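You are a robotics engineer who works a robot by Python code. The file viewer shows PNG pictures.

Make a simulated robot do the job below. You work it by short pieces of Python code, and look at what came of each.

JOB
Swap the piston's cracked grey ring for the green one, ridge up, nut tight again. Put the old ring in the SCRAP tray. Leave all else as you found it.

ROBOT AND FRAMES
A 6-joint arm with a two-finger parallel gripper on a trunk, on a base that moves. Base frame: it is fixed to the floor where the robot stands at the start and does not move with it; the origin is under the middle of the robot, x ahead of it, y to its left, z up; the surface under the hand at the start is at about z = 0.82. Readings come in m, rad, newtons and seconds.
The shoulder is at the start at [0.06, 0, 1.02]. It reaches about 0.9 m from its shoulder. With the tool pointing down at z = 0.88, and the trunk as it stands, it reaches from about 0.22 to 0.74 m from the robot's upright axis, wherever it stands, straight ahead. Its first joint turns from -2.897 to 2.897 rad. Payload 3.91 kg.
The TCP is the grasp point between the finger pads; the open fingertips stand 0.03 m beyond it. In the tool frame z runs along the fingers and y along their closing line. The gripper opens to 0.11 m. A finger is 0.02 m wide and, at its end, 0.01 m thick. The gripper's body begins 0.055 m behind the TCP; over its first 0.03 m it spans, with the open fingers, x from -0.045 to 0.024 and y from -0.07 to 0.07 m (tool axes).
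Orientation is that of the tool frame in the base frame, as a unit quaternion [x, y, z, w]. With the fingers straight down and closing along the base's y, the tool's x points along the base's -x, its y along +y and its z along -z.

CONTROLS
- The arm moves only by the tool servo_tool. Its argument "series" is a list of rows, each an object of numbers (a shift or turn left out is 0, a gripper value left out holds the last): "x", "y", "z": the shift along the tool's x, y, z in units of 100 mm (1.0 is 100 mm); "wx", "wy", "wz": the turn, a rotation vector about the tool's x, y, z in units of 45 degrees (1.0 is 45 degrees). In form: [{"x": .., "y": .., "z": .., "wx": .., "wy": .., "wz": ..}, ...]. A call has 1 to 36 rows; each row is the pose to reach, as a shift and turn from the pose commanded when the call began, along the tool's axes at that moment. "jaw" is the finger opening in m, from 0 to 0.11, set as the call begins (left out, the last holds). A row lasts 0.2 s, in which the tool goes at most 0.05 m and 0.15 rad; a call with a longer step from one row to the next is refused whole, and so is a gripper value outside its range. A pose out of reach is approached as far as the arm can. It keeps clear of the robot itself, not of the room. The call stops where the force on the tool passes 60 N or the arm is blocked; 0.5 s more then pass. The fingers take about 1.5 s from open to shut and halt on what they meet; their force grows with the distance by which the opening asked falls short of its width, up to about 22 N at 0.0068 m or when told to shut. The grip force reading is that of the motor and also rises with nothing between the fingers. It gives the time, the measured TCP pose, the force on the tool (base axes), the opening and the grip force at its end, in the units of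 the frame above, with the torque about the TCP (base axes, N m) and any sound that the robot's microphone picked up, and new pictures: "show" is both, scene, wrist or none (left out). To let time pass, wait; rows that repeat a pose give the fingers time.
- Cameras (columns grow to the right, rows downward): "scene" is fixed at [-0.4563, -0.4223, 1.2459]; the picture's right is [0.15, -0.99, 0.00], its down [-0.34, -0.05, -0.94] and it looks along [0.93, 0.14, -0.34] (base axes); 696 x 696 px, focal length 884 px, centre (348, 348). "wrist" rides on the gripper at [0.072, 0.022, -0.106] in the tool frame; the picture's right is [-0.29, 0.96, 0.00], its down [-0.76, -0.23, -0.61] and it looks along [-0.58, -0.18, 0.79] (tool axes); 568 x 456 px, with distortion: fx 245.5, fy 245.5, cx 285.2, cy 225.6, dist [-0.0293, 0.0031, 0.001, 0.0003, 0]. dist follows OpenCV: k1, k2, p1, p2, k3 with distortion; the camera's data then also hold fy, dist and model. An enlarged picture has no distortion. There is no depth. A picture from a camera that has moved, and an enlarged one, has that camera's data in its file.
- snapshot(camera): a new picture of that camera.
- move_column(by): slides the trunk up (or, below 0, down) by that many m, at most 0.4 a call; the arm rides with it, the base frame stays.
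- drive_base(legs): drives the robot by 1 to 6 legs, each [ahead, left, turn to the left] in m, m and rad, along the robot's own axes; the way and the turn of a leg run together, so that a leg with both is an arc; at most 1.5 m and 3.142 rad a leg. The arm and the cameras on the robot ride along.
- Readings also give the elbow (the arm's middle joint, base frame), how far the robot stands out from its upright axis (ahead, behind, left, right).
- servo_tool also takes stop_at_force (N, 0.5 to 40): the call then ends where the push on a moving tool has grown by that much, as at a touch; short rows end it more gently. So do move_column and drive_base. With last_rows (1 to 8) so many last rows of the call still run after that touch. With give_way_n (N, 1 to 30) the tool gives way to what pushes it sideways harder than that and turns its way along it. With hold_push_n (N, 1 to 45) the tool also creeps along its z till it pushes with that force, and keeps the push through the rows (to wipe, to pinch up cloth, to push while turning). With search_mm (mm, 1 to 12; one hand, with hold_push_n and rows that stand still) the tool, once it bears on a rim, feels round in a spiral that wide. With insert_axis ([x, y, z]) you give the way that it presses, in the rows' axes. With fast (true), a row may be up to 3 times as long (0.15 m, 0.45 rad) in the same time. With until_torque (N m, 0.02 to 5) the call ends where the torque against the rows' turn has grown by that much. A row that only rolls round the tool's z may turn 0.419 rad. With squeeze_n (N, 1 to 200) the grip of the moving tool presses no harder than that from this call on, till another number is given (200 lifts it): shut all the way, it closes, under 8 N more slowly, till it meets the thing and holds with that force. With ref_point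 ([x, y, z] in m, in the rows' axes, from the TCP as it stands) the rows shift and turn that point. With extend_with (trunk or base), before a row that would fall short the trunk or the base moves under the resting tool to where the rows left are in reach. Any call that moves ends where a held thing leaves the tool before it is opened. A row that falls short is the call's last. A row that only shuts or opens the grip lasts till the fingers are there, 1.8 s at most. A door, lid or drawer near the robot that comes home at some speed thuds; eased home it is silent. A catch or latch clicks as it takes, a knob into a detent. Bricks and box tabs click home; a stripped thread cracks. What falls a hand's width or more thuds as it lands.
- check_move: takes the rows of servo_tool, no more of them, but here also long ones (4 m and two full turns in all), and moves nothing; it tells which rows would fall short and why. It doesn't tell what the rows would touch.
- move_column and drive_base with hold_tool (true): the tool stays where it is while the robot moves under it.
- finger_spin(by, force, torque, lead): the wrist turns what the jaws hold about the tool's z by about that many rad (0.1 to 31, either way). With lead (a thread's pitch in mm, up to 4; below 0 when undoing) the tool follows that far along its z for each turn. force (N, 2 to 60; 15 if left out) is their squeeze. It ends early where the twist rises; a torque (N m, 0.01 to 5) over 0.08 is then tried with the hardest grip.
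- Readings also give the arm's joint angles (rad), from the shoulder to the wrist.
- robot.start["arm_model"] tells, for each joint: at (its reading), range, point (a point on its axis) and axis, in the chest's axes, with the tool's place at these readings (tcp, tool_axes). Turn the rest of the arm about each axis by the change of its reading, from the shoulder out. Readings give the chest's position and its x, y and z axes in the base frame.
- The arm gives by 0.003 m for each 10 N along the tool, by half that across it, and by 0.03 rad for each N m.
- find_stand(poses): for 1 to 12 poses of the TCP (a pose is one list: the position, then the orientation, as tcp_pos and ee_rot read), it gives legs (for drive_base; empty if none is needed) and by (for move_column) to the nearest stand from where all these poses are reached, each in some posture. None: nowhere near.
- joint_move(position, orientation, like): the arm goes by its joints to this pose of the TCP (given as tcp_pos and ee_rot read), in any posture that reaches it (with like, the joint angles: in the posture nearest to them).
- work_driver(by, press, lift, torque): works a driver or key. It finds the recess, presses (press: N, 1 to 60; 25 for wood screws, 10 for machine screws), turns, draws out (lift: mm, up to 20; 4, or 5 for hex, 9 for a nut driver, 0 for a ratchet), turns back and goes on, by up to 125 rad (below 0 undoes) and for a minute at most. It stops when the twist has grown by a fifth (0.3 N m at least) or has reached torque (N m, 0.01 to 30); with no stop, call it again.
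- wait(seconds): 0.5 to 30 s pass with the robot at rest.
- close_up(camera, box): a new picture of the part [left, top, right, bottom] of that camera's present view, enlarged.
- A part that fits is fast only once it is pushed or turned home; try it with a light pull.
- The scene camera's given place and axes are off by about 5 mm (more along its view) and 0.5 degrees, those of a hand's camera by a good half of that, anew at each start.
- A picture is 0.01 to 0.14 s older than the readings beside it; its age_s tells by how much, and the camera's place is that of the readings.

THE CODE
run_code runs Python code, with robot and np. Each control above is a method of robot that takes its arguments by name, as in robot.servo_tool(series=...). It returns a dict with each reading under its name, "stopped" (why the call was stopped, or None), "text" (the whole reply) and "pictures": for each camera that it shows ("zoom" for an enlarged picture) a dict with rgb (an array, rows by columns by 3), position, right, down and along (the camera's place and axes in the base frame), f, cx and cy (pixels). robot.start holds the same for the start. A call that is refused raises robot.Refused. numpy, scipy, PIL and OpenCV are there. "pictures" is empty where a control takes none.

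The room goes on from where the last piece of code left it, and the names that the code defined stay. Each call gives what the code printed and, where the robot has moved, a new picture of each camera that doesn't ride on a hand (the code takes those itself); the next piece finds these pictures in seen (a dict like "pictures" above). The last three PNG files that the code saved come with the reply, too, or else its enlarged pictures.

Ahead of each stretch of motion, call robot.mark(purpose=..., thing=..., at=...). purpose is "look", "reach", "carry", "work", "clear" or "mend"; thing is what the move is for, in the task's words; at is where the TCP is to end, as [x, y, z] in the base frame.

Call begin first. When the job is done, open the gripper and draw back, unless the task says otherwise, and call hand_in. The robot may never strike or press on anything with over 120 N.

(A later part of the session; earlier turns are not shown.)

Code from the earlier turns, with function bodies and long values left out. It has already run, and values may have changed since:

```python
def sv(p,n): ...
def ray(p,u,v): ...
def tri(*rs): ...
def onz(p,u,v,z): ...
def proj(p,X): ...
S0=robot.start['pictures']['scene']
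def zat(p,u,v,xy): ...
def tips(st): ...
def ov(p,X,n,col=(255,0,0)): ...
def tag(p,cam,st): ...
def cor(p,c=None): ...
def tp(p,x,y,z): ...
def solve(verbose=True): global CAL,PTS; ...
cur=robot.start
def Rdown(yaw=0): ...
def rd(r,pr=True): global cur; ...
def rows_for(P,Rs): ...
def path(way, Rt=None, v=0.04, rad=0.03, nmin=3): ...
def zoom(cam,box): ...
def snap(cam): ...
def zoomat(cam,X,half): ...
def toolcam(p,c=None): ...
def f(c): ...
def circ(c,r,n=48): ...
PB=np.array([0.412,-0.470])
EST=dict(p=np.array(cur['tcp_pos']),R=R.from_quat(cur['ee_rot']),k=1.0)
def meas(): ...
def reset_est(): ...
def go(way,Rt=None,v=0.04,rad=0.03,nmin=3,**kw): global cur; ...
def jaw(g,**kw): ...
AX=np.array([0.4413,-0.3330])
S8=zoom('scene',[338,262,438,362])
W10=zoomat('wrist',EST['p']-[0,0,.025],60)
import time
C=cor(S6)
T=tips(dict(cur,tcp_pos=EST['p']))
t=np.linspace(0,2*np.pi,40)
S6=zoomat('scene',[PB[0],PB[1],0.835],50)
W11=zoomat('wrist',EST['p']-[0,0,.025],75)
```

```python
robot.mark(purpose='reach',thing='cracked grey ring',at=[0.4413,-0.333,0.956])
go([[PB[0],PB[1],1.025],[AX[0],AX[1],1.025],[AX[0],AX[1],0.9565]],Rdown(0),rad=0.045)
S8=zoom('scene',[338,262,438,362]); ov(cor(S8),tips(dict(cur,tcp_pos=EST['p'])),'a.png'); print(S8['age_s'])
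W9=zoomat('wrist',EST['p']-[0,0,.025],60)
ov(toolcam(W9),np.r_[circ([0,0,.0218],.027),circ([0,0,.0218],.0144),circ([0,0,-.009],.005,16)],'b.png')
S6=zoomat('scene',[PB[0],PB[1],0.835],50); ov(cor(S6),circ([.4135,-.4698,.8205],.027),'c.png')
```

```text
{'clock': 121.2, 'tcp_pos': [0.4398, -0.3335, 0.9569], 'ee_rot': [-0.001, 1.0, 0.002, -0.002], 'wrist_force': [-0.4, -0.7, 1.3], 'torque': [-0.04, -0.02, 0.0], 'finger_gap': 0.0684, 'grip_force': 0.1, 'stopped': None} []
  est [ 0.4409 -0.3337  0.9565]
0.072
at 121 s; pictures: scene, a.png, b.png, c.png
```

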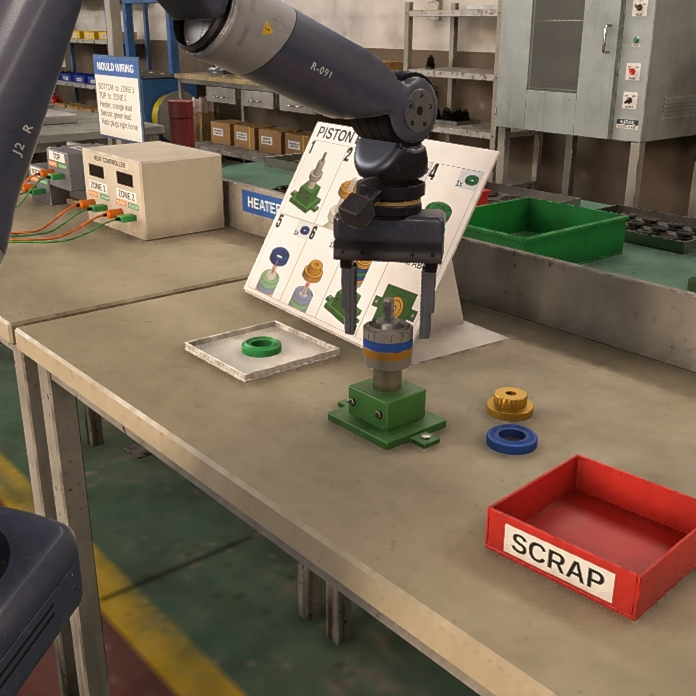

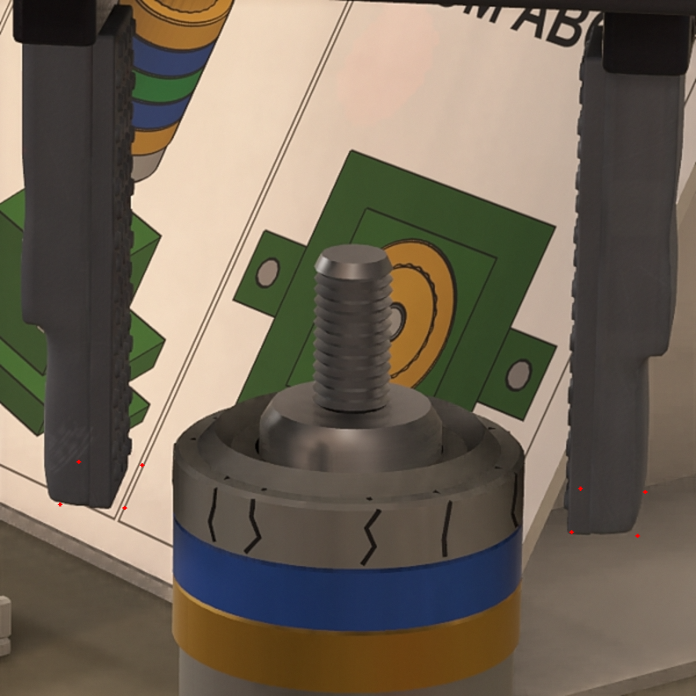

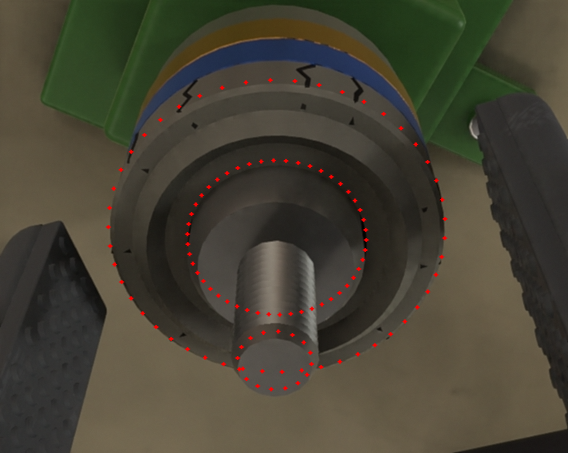

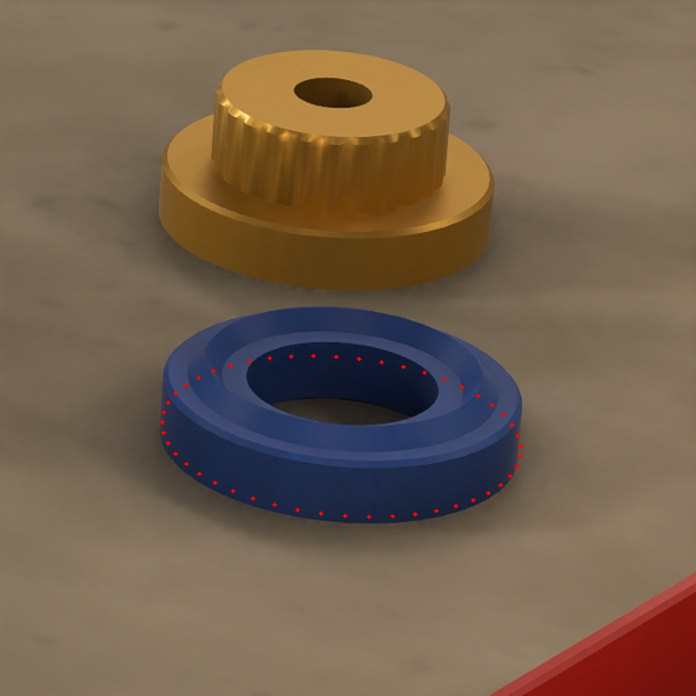

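```python
W_AX=W9; S_AX=S8
r=jaw(0.046,squeeze_n=3)
robot.mark(purpose='carry',thing='cracked grey ring (to the SCRAP tray)',at=[0.23,-0.54,0.86])
r=go([[0.441,-0.3335,EST['p'][2]+0.024]],Rdown(0),v=0.006,stop_at_force=10)
S8=zoom('scene',[338,262,438,362]); sv(S8,'a.png')
W10=zoomat('wrist',EST['p']-[0,0,.025],60); sv(W10,'b.png')
C0=cor(S0)
b0=onz(C0,486,545,.8205); b1=onz(C0,635,620,.8205); h=zat(C0,489,506,b0[:2]); print(b0,b1,h,zat(C0,638,574,b1[:2]))
c0=onz(C0,578,456,h); c1=onz(C0,638,574,h); print(c0,c1,(c0+c1)/2, zat(C0,577,489,c0[:2]))
sv(zoom('scene',[476,430,696,650]),'c.png')
```

```text
{'clock': 123.3, 'tcp_pos': [0.4398, -0.3337, 0.9574], 'ee_rot': [-0.001, 1.0, 0.003, 0.001], 'wrist_force': [-1.2, -1.3, 1.9], 'torque': [-0.03, 0.01, 0.02], 'finger_gap': 0.0527, 'grip_force': 2.6, 'stopped': None} []
{'clock': 124.9, 'tcp_pos': [0.4392, -0.3344, 0.9811], 'ee_rot': [0.0, 1.0, 0.004, -0.001], 'wrist_force': [-1.7, -0.4, -0.1], 'torque': [-0.02, 0.02, 0.02], 'finger_gap': 0.0522, 'grip_force': 1.2, 'stopped': None} []
  est [ 0.4406 -0.3338  0.9808]
[ 0.21346905 -0.44283665  0.8205    ] [ 0.12869528 -0.55402485  0.8205    ] 0.8589853459206758 0.8609295050521344
[ 0.31667318 -0.52596205  0.85898535] [ 0.13212032 -0.55236594  0.85898535] [ 0.22439675 -0.539164    0.85898535] 0.8240755322574786
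at 125 s; pictures: scene, a.png, b.png, c.png
```

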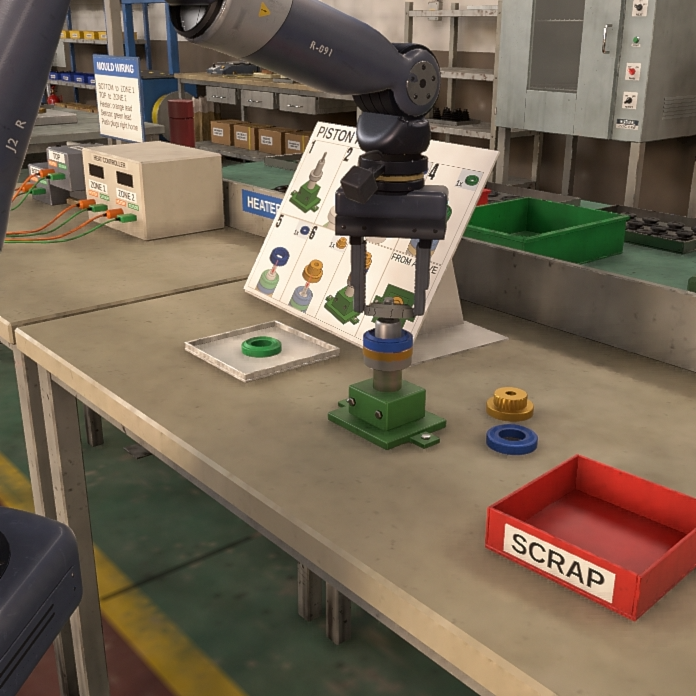

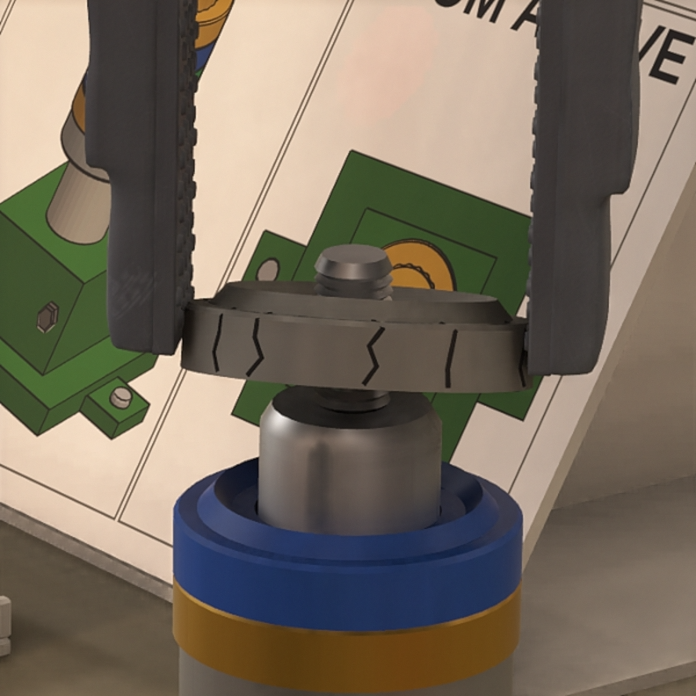

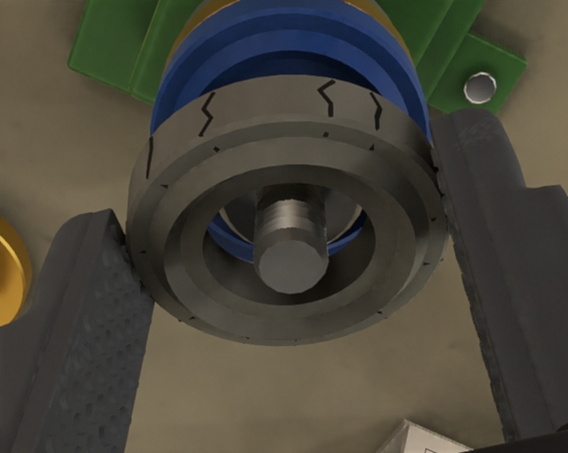

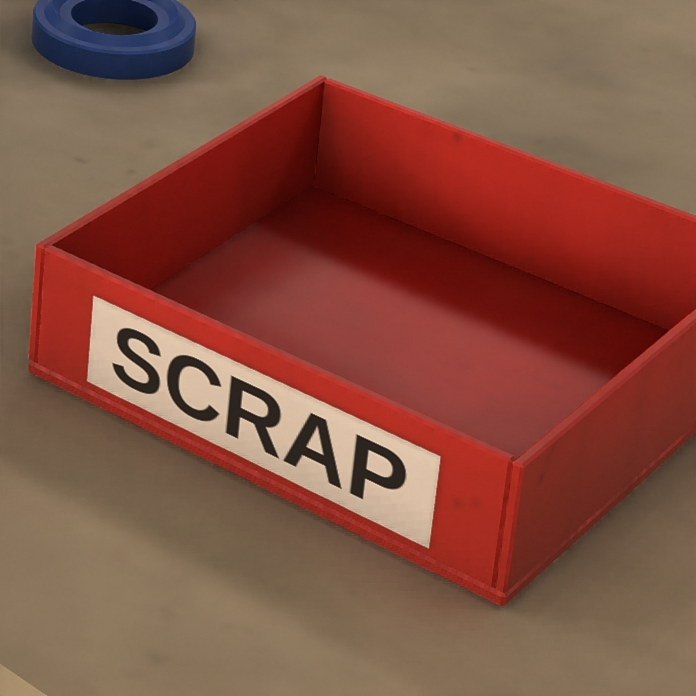

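```python
PS=np.array([0.225,-0.539])
r=go([[0.441,-0.3335,1.04],[PS[0],PS[1],1.0],[PS[0],PS[1],0.872]],Rdown(0),rad=0.035,v=0.035)
W10=zoomat('wrist',EST['p']-[0,0,.025],75); sv(W10,'b.png')
if r['stopped'] is None:
    r=go([[PS[0],PS[1],0.857]],Rdown(0),v=0.004,stop_at_force=3)
sv(zoom('scene',[476,430,696,650]),'c.png')
W10=zoomat('wrist',EST['p']-[0,0,.025],75); sv(W10,'a.png')
```

```text
{'clock': 126.5, 'tcp_pos': [0.3599, -0.407, 1.0252], 'ee_rot': [0.004, 1.0, 0.0, 0.002], 'wrist_force': [-0.2, -0.3, -1.4], 'torque': [0.01, 0.01, 0.05], 'finger_gap': 0.0454, 'grip_force': 0.0, 'stopped': 'stopped in row 7: the held thing left the tool; the commanded pose is now the measured one'} []
  est [ 0.3603 -0.4077  1.0257]
at 127 s; pictures: scene, b.png, c.png, a.png
```

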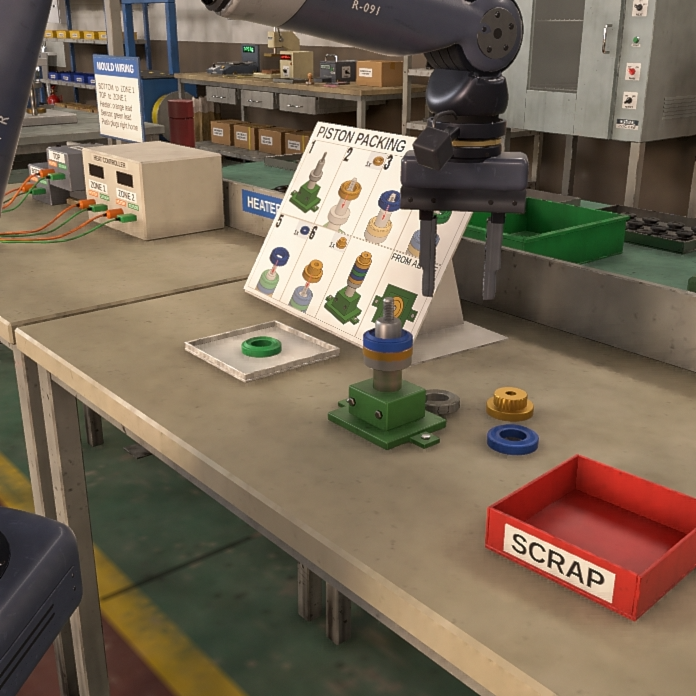

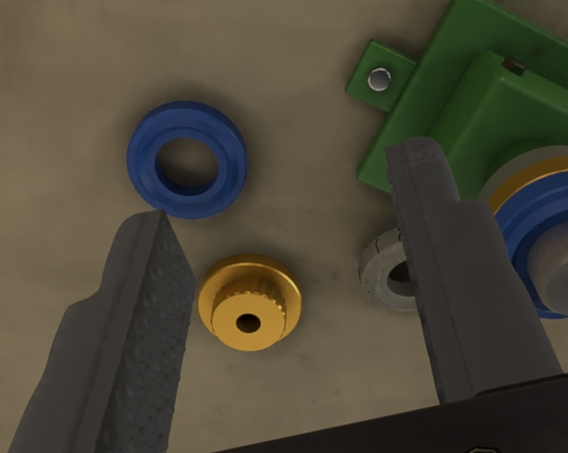

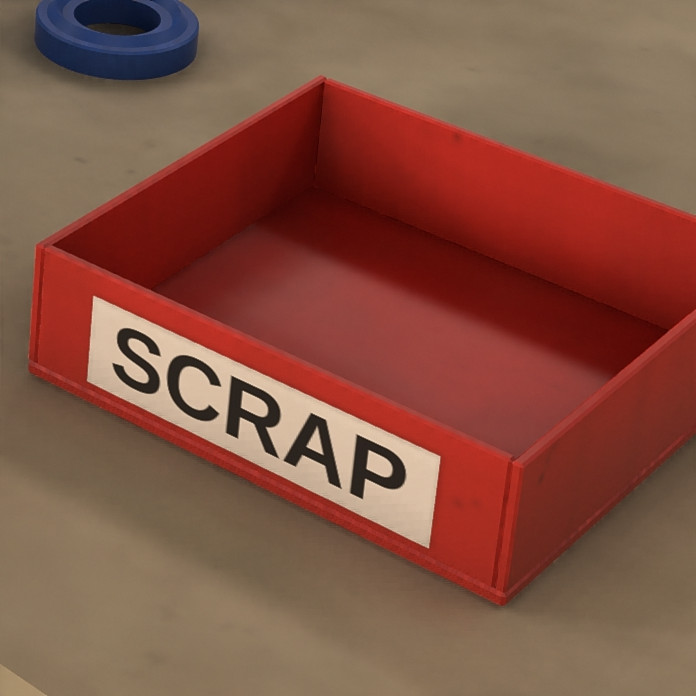

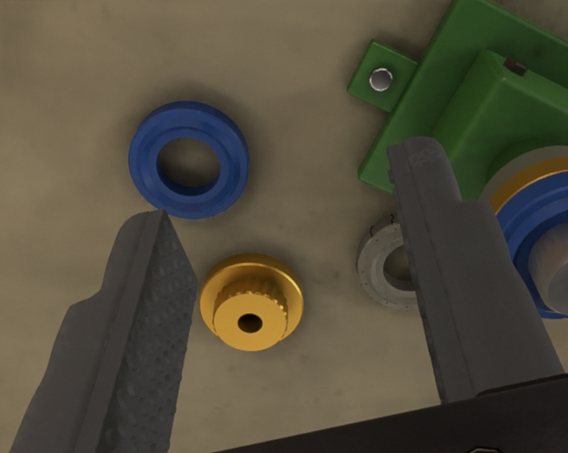

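```python
print(cur['text'])
time.sleep(1.5)
SG=zoom('scene',[400,360,490,450]); sv(SG,'a.png')
WG=zoomat('wrist',[0.49,-0.39,.83],50); sv(WG,'b.png')
S8=zoom('scene',[338,282,438,382]); sv(S8,'c.png')
```

```text
clock: 126.5
tcp_pos: [0.3599, -0.407, 1.0252]
ee_rot: [0.004, 1.0, 0.0, 0.002]
wrist_force: [-0.2, -0.3, -1.4]
torque: [0.01, 0.01, 0.05]
finger_gap: 0.0454
grip_force: 0.0
joint angles: [0.939, 0.609, 0.0, 1.185, 0.005, 1.347, -0.934]
elbow: [0.1664, -0.1477, 1.3368]
joints allow a turn about the tool's z of: [3.84, -1.92]
trunk travel left (down, up): [-0.46, 0.13]
robot x, y, heading: [0.0004, 0.0014, 0.002]
stands out: [0.412, 0.296, 0.296, 0.464]
chest position: [-0.0001, 0.0009, 1.0194]
chest axes: [[1.0, 0.0001, -0.0003], [-0.0001, 1.0, 0.0006], [0.0003, -0.0006, 1.0]]
heard: thud
stopped in row 7: the held thing left the tool; the commanded pose is now the measured one
at 127 s; pictures: a.png, b.png, c.png
```

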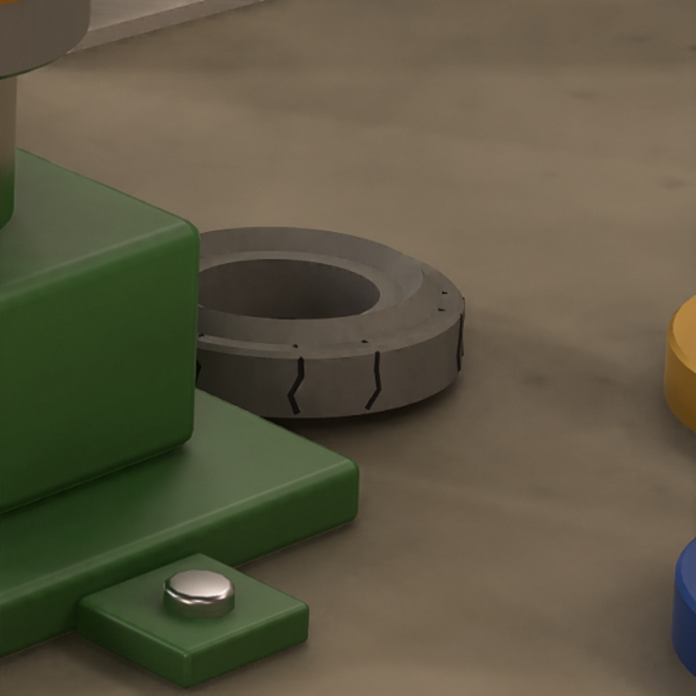

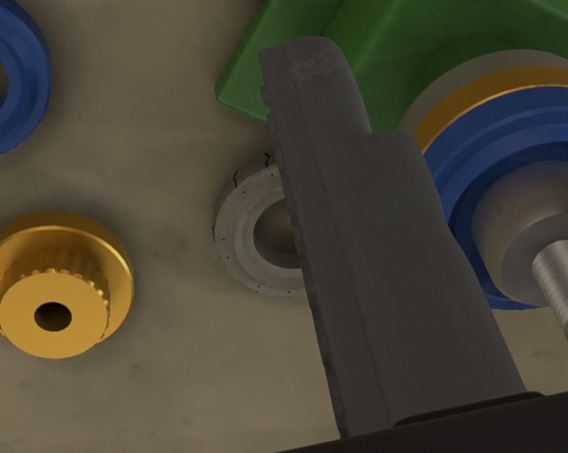

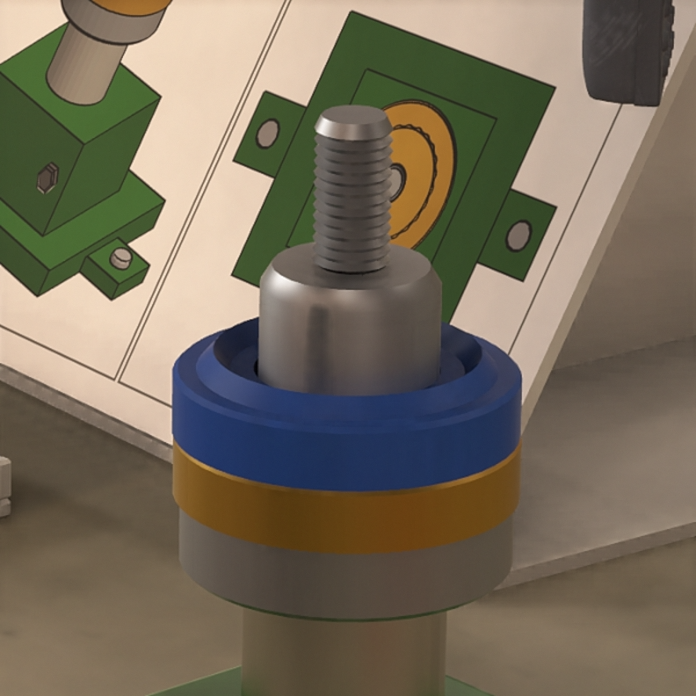

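```python
SG=zoom('scene',[400,360,490,450]); WG=zoomat('wrist',[0.49,-0.39,.83],50)
g1=onz(cor(SG),283,293,.8305); g2=onz(cor(WG),291,232,.8305); print(g1,g2)
ov(cor(SG),np.r_[circ(g1,.027),circ(g1,.0144),circ(g1-[0,0,.01],.027)],'a.png'); ov(cor(WG),np.r_[circ(g2,.027),circ(g2,.0144)],'b.png')
print('plate corner',onz(cor(SG),358,462,.8295), 'block corner', onz(cor(SG),192,440,.8295), zat(cor(SG),198,226,onz(cor(SG),192,440,.8295)[:2]))
SH=zoom('scene',[360,80,590,310]); 
P=lambda x,y,z: EST['p']+EST['R'].apply([x,y,z])
ov(cor(SH),np.array([P(x,y,z) for x in(-.045,.024) for y in(-.07,.07) for z in(-.055,-.085)]+[P(.072,.022,-.106)]),'c.png')
```

```text
[ 0.49545966 -0.38509284  0.8305    ] [ 0.49209255 -0.38814839  0.8305    ]
plate corner [ 0.44019184 -0.3987133   0.8295    ] block corner [ 0.44402058 -0.374887    0.8295    ] 0.8628561163191726
at 127 s; pictures: a.png, b.png, c.png
```

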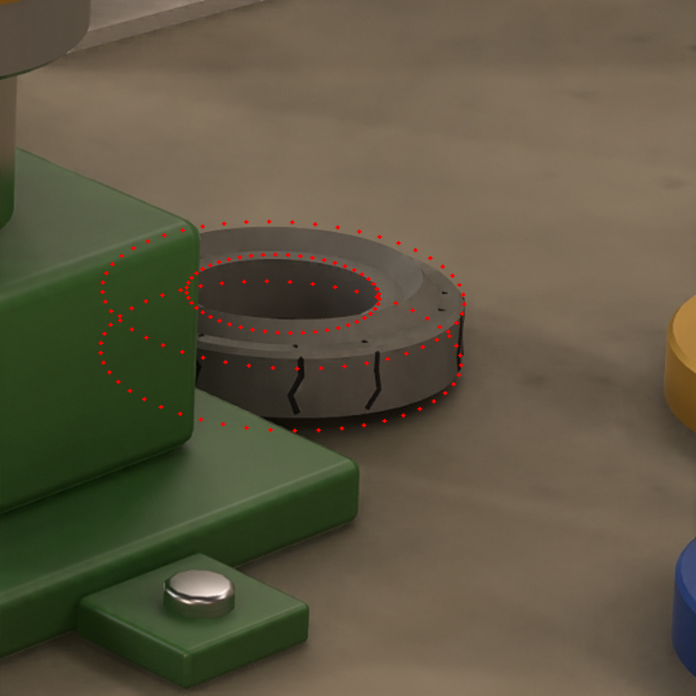

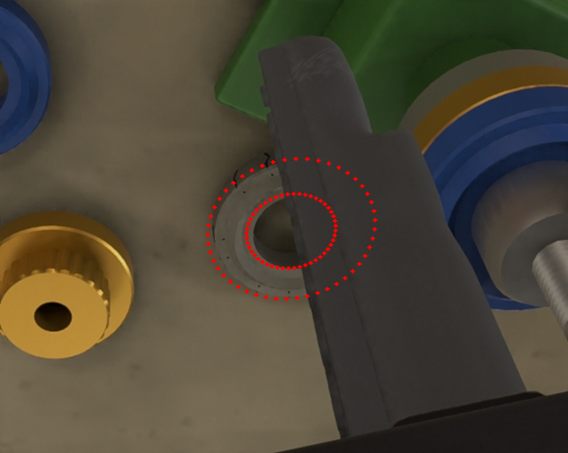

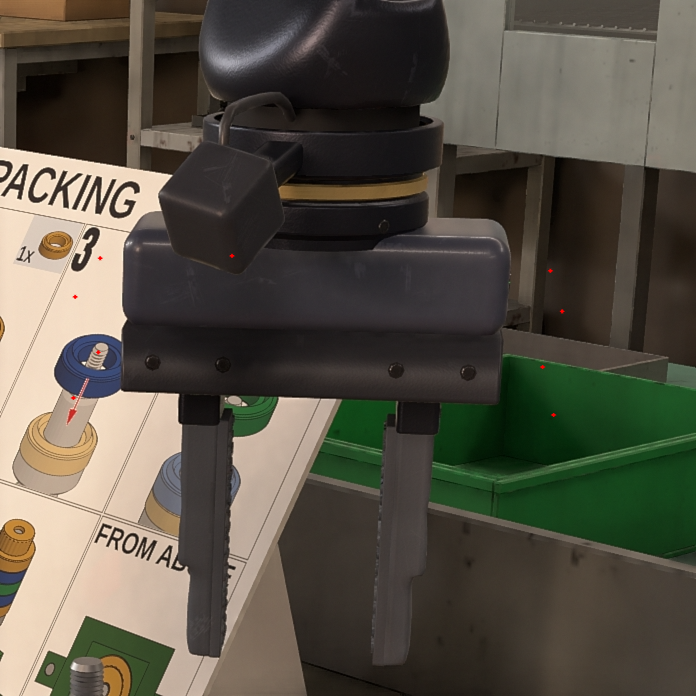

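```python
PG=np.array([0.4945,-0.387]); YG=np.radians(-60)
robot.mark(purpose='mend',thing='cracked grey ring (pick up from the bench)',at=[0.4945,-0.387,0.8525])
r=go([[PG[0],PG[1]-0.004,1.02],[PG[0],PG[1],0.89]],Rdown(YG),rad=0.03,jaw=0.068,squeeze_n=200)
SG=zoom('scene',[400,360,490,450]); WG=zoomat('wrist',[PG[0],PG[1],.83],60)
ov(cor(SG),np.r_[circ([*PG,.8305],.027),circ([*PG,.8305],.0144)],'a.png')
dz=EST['p'][2]-.8305
ov(toolcam(WG),np.r_[circ([0,0,dz],.027),circ([0,0,dz],.0144),[[x,y,dz] for x in(-.01,.01) for y in(-.046,-.034,.034,.046)]],'b.png'); sv(snap('wrist'),'c.png')
```

```text
{'clock': 129.7, 'tcp_pos': [0.494, -0.3869, 0.8919], 'ee_rot': [0.498, 0.867, 0.001, -0.002], 'wrist_force': [0.1, -0.7, 0.1], 'torque': [0.01, 0.01, 0.04], 'finger_gap': 0.0675, 'grip_force': 0.0, 'stopped': None} []
  est [ 0.4943 -0.387   0.8912]
at 130 s; pictures: scene, a.png, b.png, c.png
```

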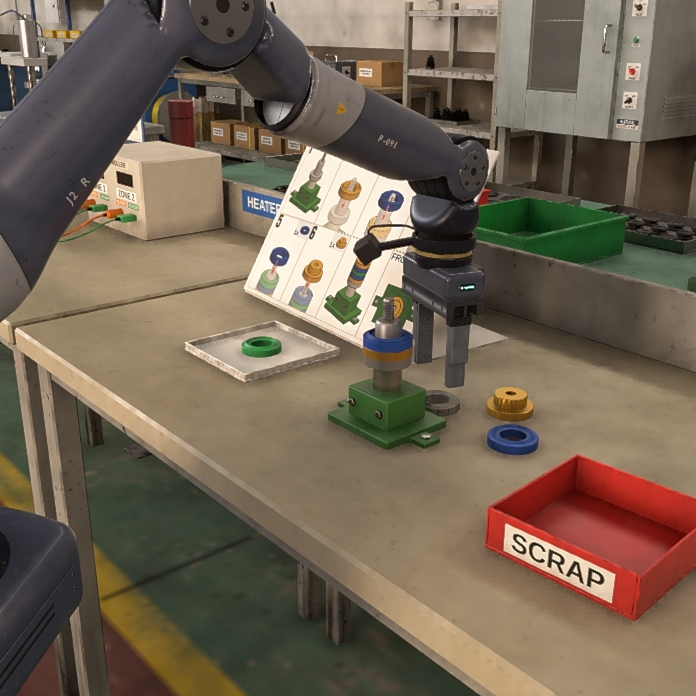

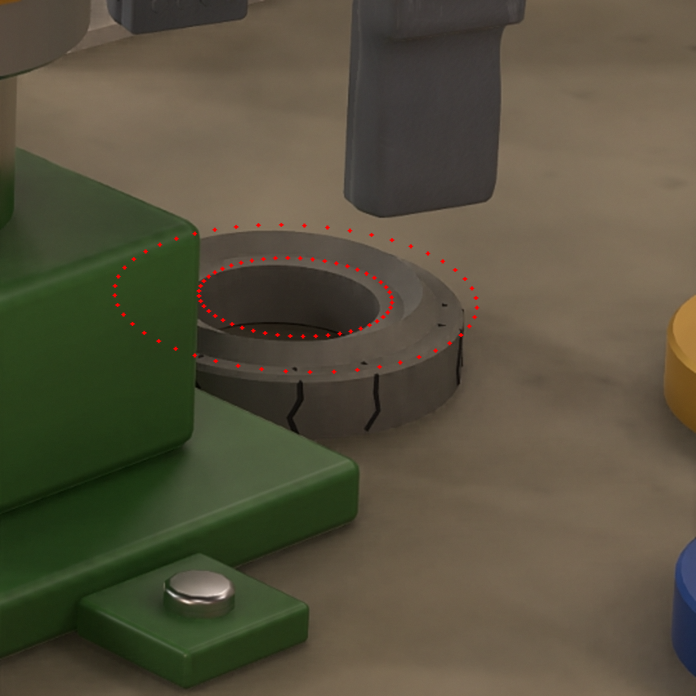

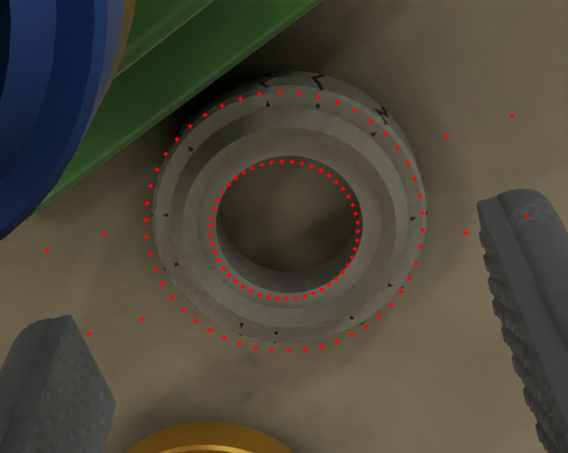

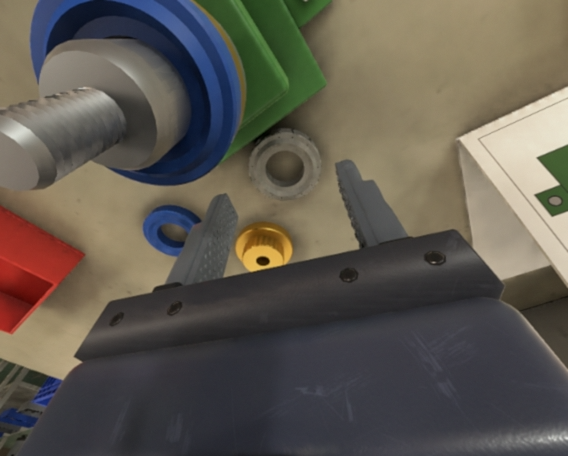

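```python
o=onz(toolcam(WG),289,224,dz); PG=(EST['p']+EST['R'].apply(o))[:2]; print(o,PG)
r=go([[PG[0],PG[1],0.8525]],Rdown(YG),v=0.006,stop_at_force=6)
if r['stopped'] is None:
    jaw(0.044)
SG=zoom('scene',[400,360,490,450]); sv(SG,'a.png'); WG=zoomat('wrist',[PG[0],PG[1],.83],60); sv(WG,'b.png')
```

```text
[0.0016095  0.00144778 0.06066942] [ 0.49474605 -0.38480616]
{'clock': 131.9, 'tcp_pos': [0.4944, -0.3839, 0.8523], 'ee_rot': [0.501, 0.865, 0.001, -0.002], 'wrist_force': [-0.4, -0.5, 0.4], 'torque': [-0.01, 0.0, -0.04], 'finger_gap': 0.0675, 'grip_force': 0.0, 'stopped': None} []
  est [ 0.4946 -0.3846  0.8525]
{'clock': 133.3, 'tcp_pos': [0.4954, -0.3846, 0.8522], 'ee_rot': [0.502, 0.865, -0.003, -0.001], 'wrist_force': [-0.1, -0.6, 1.2], 'torque': [0.02, 0.02, 0.01], 'finger_gap': 0.0448, 'grip_force': 2.9, 'stopped': None} []
at 133 s; pictures: scene, a.png, b.png
```

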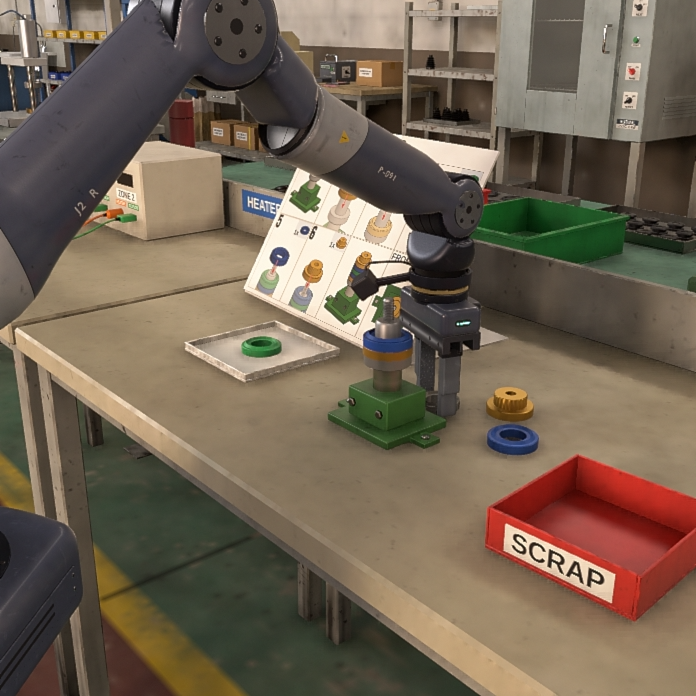

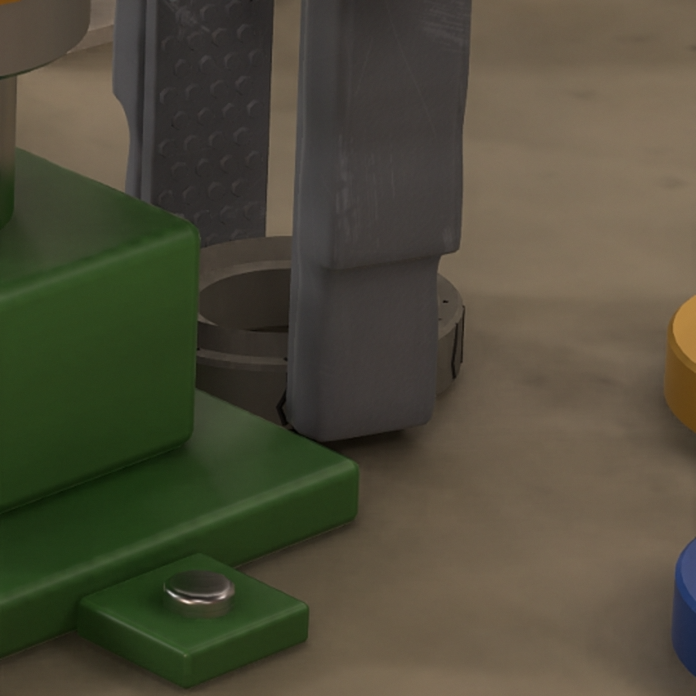

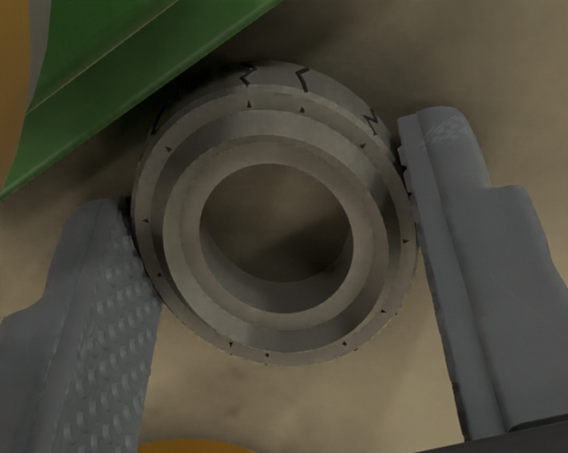

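```python
robot.mark(purpose='carry',thing='cracked grey ring (to the SCRAP tray)',at=[0.225,-0.539,0.857])
r=go([[PG[0]+.002,PG[1]-.004,0.945],[PS[0],PS[1],0.94],[PS[0],PS[1],0.866]],Rdown(np.radians(-55)),rad=0.035,v=0.035,jaw=0.040)
if r['stopped'] is None:
    r=go([[PS[0],PS[1],0.853]],Rdown(np.radians(-55)),v=0.003,stop_at_force=2.5)
sv(zoom('scene',[476,430,696,650]),'c.png')
W10=zoomat('wrist',EST['p']-[0,0,.025],75); sv(W10,'a.png')
```

```text
{'clock': 134.4, 'tcp_pos': [0.4952, -0.3858, 0.9006], 'ee_rot': [0.499, 0.867, -0.001, 0.002], 'wrist_force': [0.2, 0.3, 0.1], 'torque': [-0.04, 0.0, -0.03], 'finger_gap': 0.0402, 'grip_force': 0.0, 'stopped': 'stopped in row 4: the held thing left the tool; the commanded pose is now the measured one'} []
  est [ 0.4951 -0.3858  0.9008]
at 135 s; pictures: scene, c.png, a.png
```

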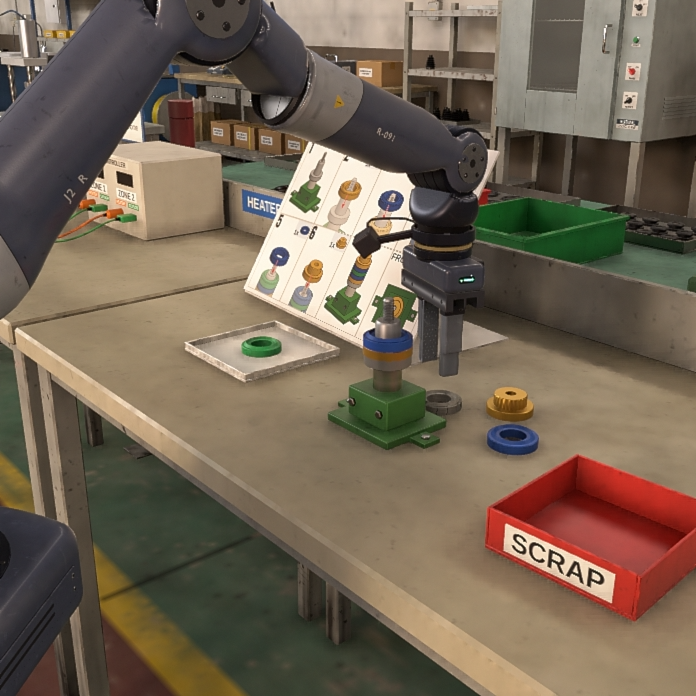

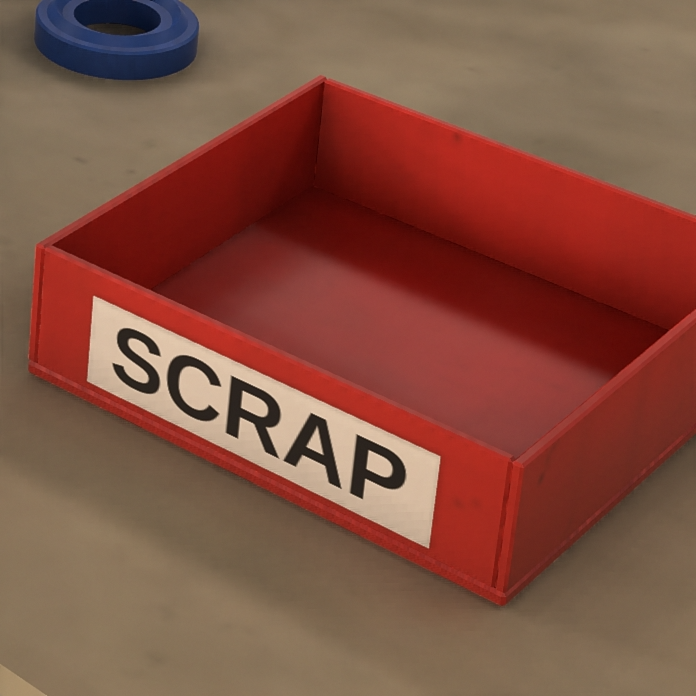

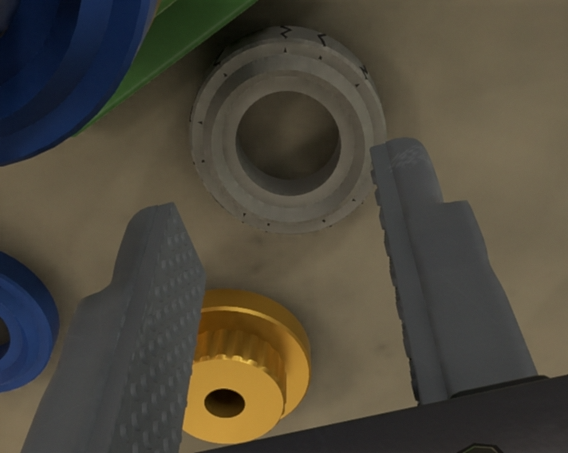

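```python
dz=EST['p'][2]-.8305
o=onz(toolcam(W10),288,143,dz); PG=(EST['p']+EST['R'].apply(o))[:2]; print(o,PG)
SG=zoom('scene',[400,360,490,450]); ov(cor(SG),np.r_[circ([*PG,.8305],.027),circ([*PG,.8305],.0144)],'c.png')
robot.mark(purpose='mend',thing='cracked grey ring (grip anew)',at=[float(PG[0]),float(PG[1]),0.852])
r=go([[PG[0],PG[1],0.852]],Rdown(YG),v=0.006,stop_at_force=6,jaw=0.067)
if r['stopped'] is None:
    jaw(0.0,squeeze_n=15)
    rd(robot.wait(seconds=0.6))
SG=zoom('scene',[400,360,490,450]); sv(SG,'a.png'); WG=zoomat('wrist',[PG[0],PG[1],.83],60); sv(WG,'b.png')
```

```text
[-0.00171341  0.00036344  0.07031177] [ 0.49643242 -0.38732845]
{'clock': 137.5, 'tcp_pos': [0.4947, -0.3873, 0.8517], 'ee_rot': [0.498, 0.867, -0.001, -0.001], 'wrist_force': [-0.3, -0.3, -0.5], 'torque': [-0.02, 0.0, -0.04], 'finger_gap': 0.0669, 'grip_force': 0.1, 'stopped': None} []
  est [ 0.4962 -0.3874  0.8516]
{'clock': 139.7, 'tcp_pos': [0.4962, -0.3858, 0.8517], 'ee_rot': [0.498, 0.867, -0.001, -0.002], 'wrist_force': [1.2, 0.8, 1.8], 'torque': [-0.02, -0.04, -0.01], 'finger_gap': 0.0328, 'grip_force': 12.4, 'stopped': None} []
{'clock': 140.3, 'tcp_pos': [0.4962, -0.3859, 0.8517], 'ee_rot': [0.498, 0.867, -0.001, -0.002], 'wrist_force': [1.5, 0.2, 2.1], 'torque': [0.0, -0.02, 0.01], 'finger_gap': 0.033, 'grip_force': 12.3, 'stopped': None} []
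at 140 s; pictures: scene, c.png, a.png, b.png
```

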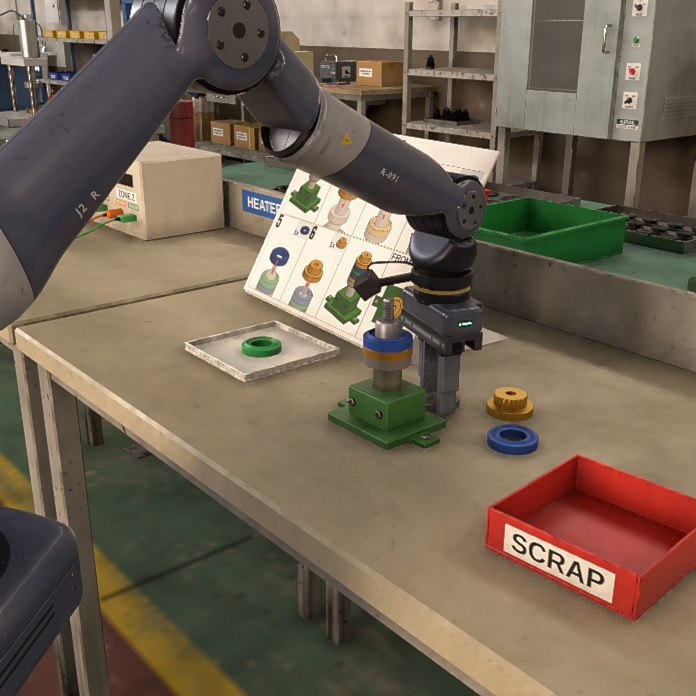

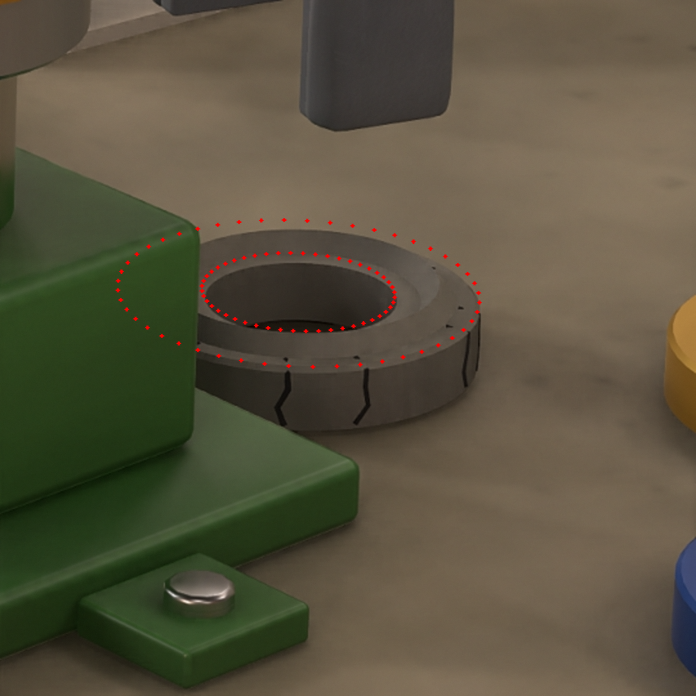

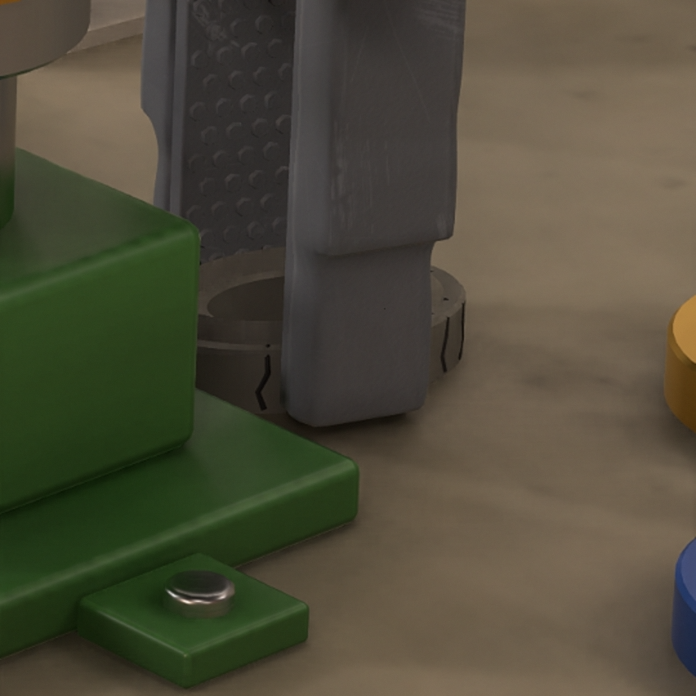

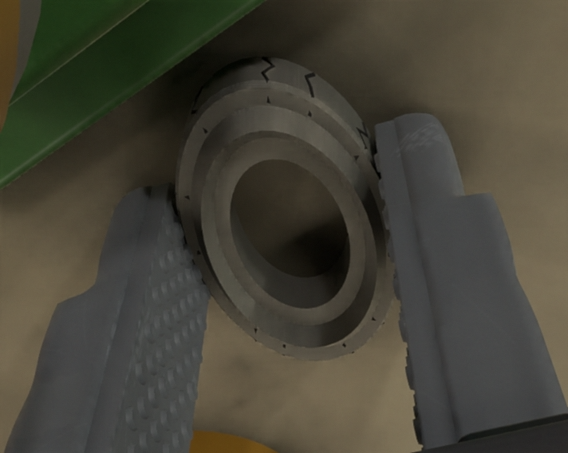

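```python
robot.mark(purpose='carry',thing='cracked grey ring (to the SCRAP tray)',at=[0.225,-0.539,0.856])
r=go([[PG[0]+.002,PG[1]-.003,0.945],[PS[0],PS[1],0.94],[PS[0],PS[1],0.866]],Rdown(np.radians(-55)),rad=0.035,v=0.035)
W12=zoomat('wrist',EST['p']-[0,0,.022],60); sv(W12,'b.png')
if r['stopped'] is None:
    r=go([[PS[0],PS[1],0.851]],Rdown(np.radians(-55)),v=0.003,stop_at_force=3)
sv(zoom('scene',[476,430,696,650]),'c.png')
W10=zoomat('wrist',EST['p']-[0,0,.022],60); sv(W10,'a.png')
```

```text
{'clock': 144.3, 'tcp_pos': [0.2231, -0.538, 0.8676], 'ee_rot': [0.465, 0.885, 0.001, 0.001], 'wrist_force': [0.1, -0.4, -1.3], 'torque': [0.02, -0.03, 0.01], 'finger_gap': 0.0327, 'grip_force': 11.7, 'stopped': None} []
  est [ 0.2244 -0.5385  0.8666]
{'clock': 146.2, 'tcp_pos': [0.2239, -0.5389, 0.8558], 'ee_rot': [0.46, 0.888, 0.001, 0.0], 'wrist_force': [0.4, 0.3, -0.5], 'torque': [0.01, -0.01, 0.0], 'finger_gap': 0.0327, 'grip_force': 11.8, 'stopped': "stopped in row 7: the force on the tool changed by as much as was asked; the commanded pose now lies on the row's line, as far along as the tool got"} []
  est [ 0.224  -0.5391  0.8561]
at 146 s; pictures: scene, b.png, c.png, a.png
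```

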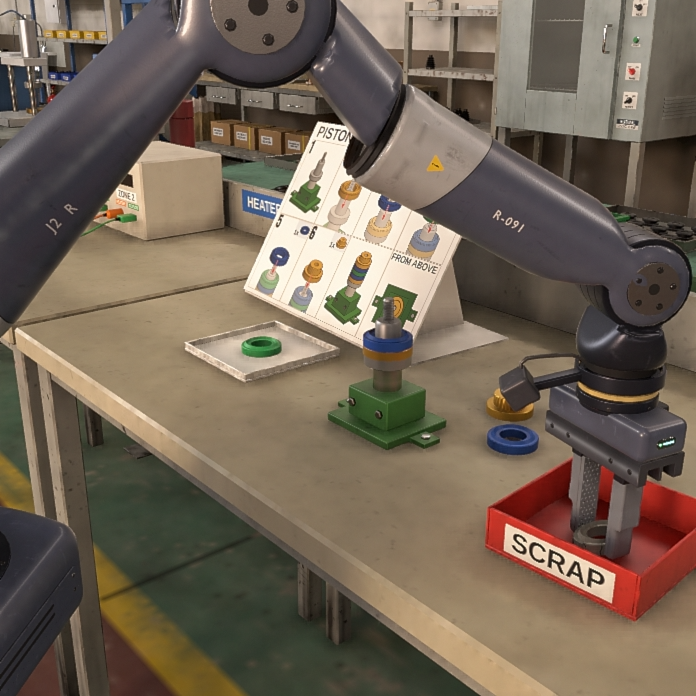

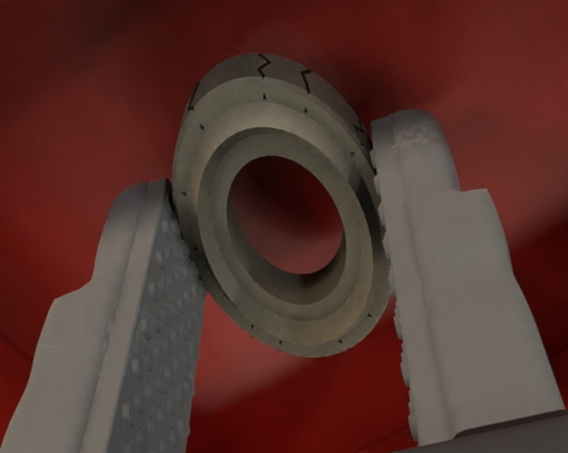

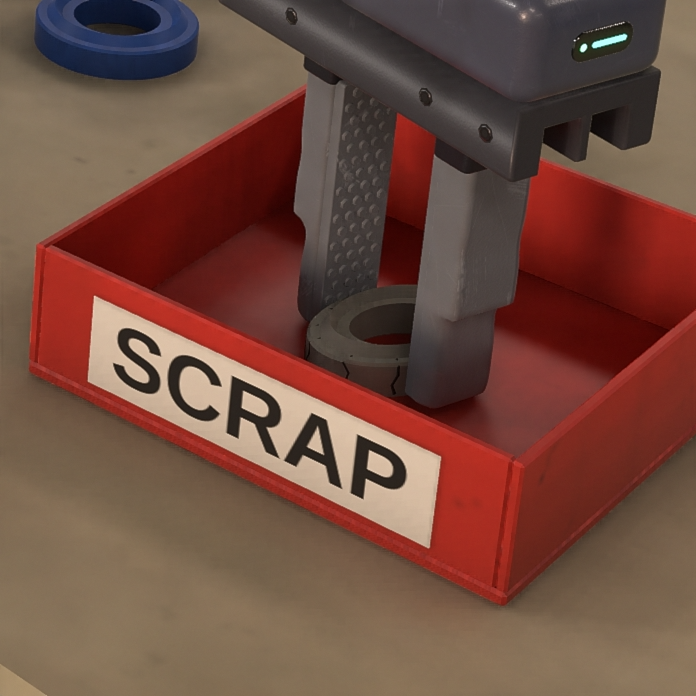

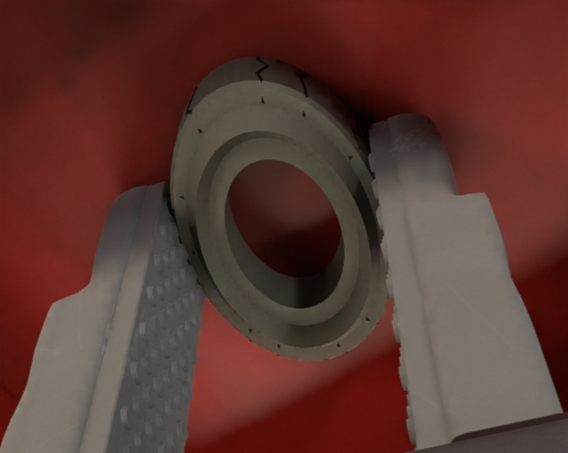

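```python
robot.mark(purpose='clear',thing='cracked grey ring',at=[0.225,-0.539,0.856])
jaw(0.068)
PGr=PTS['green'][:2].copy()
robot.mark(purpose='reach',thing='green ring',at=[float(PGr[0]),float(PGr[1]),0.855])
r=go([[PS[0]+.005,PS[1]+.005,0.93],[0.32,-0.447,1.035],[0.58,-0.195,1.035],[PGr[0],PGr[1],0.96],[PGr[0],PGr[1],0.882]],Rdown(0),rad=0.05,v=0.045)
dz=EST['p'][2]-.834
WG=zoomat('wrist',[*PGr,.834],60); ov(toolcam(WG),np.r_[circ([0,0,dz],.027),circ([0,0,dz],.0144)],'b.png')
SG=zoom('scene',[217,295,307,385]); ov(cor(SG),np.r_[tips(dict(cur,tcp_pos=EST['p'])),circ([*PGr,.824],.027)],'a.png'); print(WG['age_s'],SG['age_s'])
```

```text
{'clock': 146.9, 'tcp_pos': [0.2239, -0.5387, 0.8561], 'ee_rot': [0.46, 0.888, 0.001, 0.0], 'wrist_force': [-0.4, 0.6, -0.5], 'torque': [-0.02, 0.02, -0.03], 'finger_gap': 0.0677, 'grip_force': 0.0, 'stopped': None} []
{'clock': 152.5, 'tcp_pos': [0.6333, -0.1446, 0.8791], 'ee_rot': [0.002, 1.0, -0.001, -0.003], 'wrist_force': [-0.3, 0.8, 0.1], 'torque': [0.03, -0.03, 0.01], 'finger_gap': 0.0677, 'grip_force': 0.1, 'stopped': None} []
  est [ 0.633  -0.1442  0.8804]
0.03 0.111
at 153 s; pictures: scene, b.png, a.png
```

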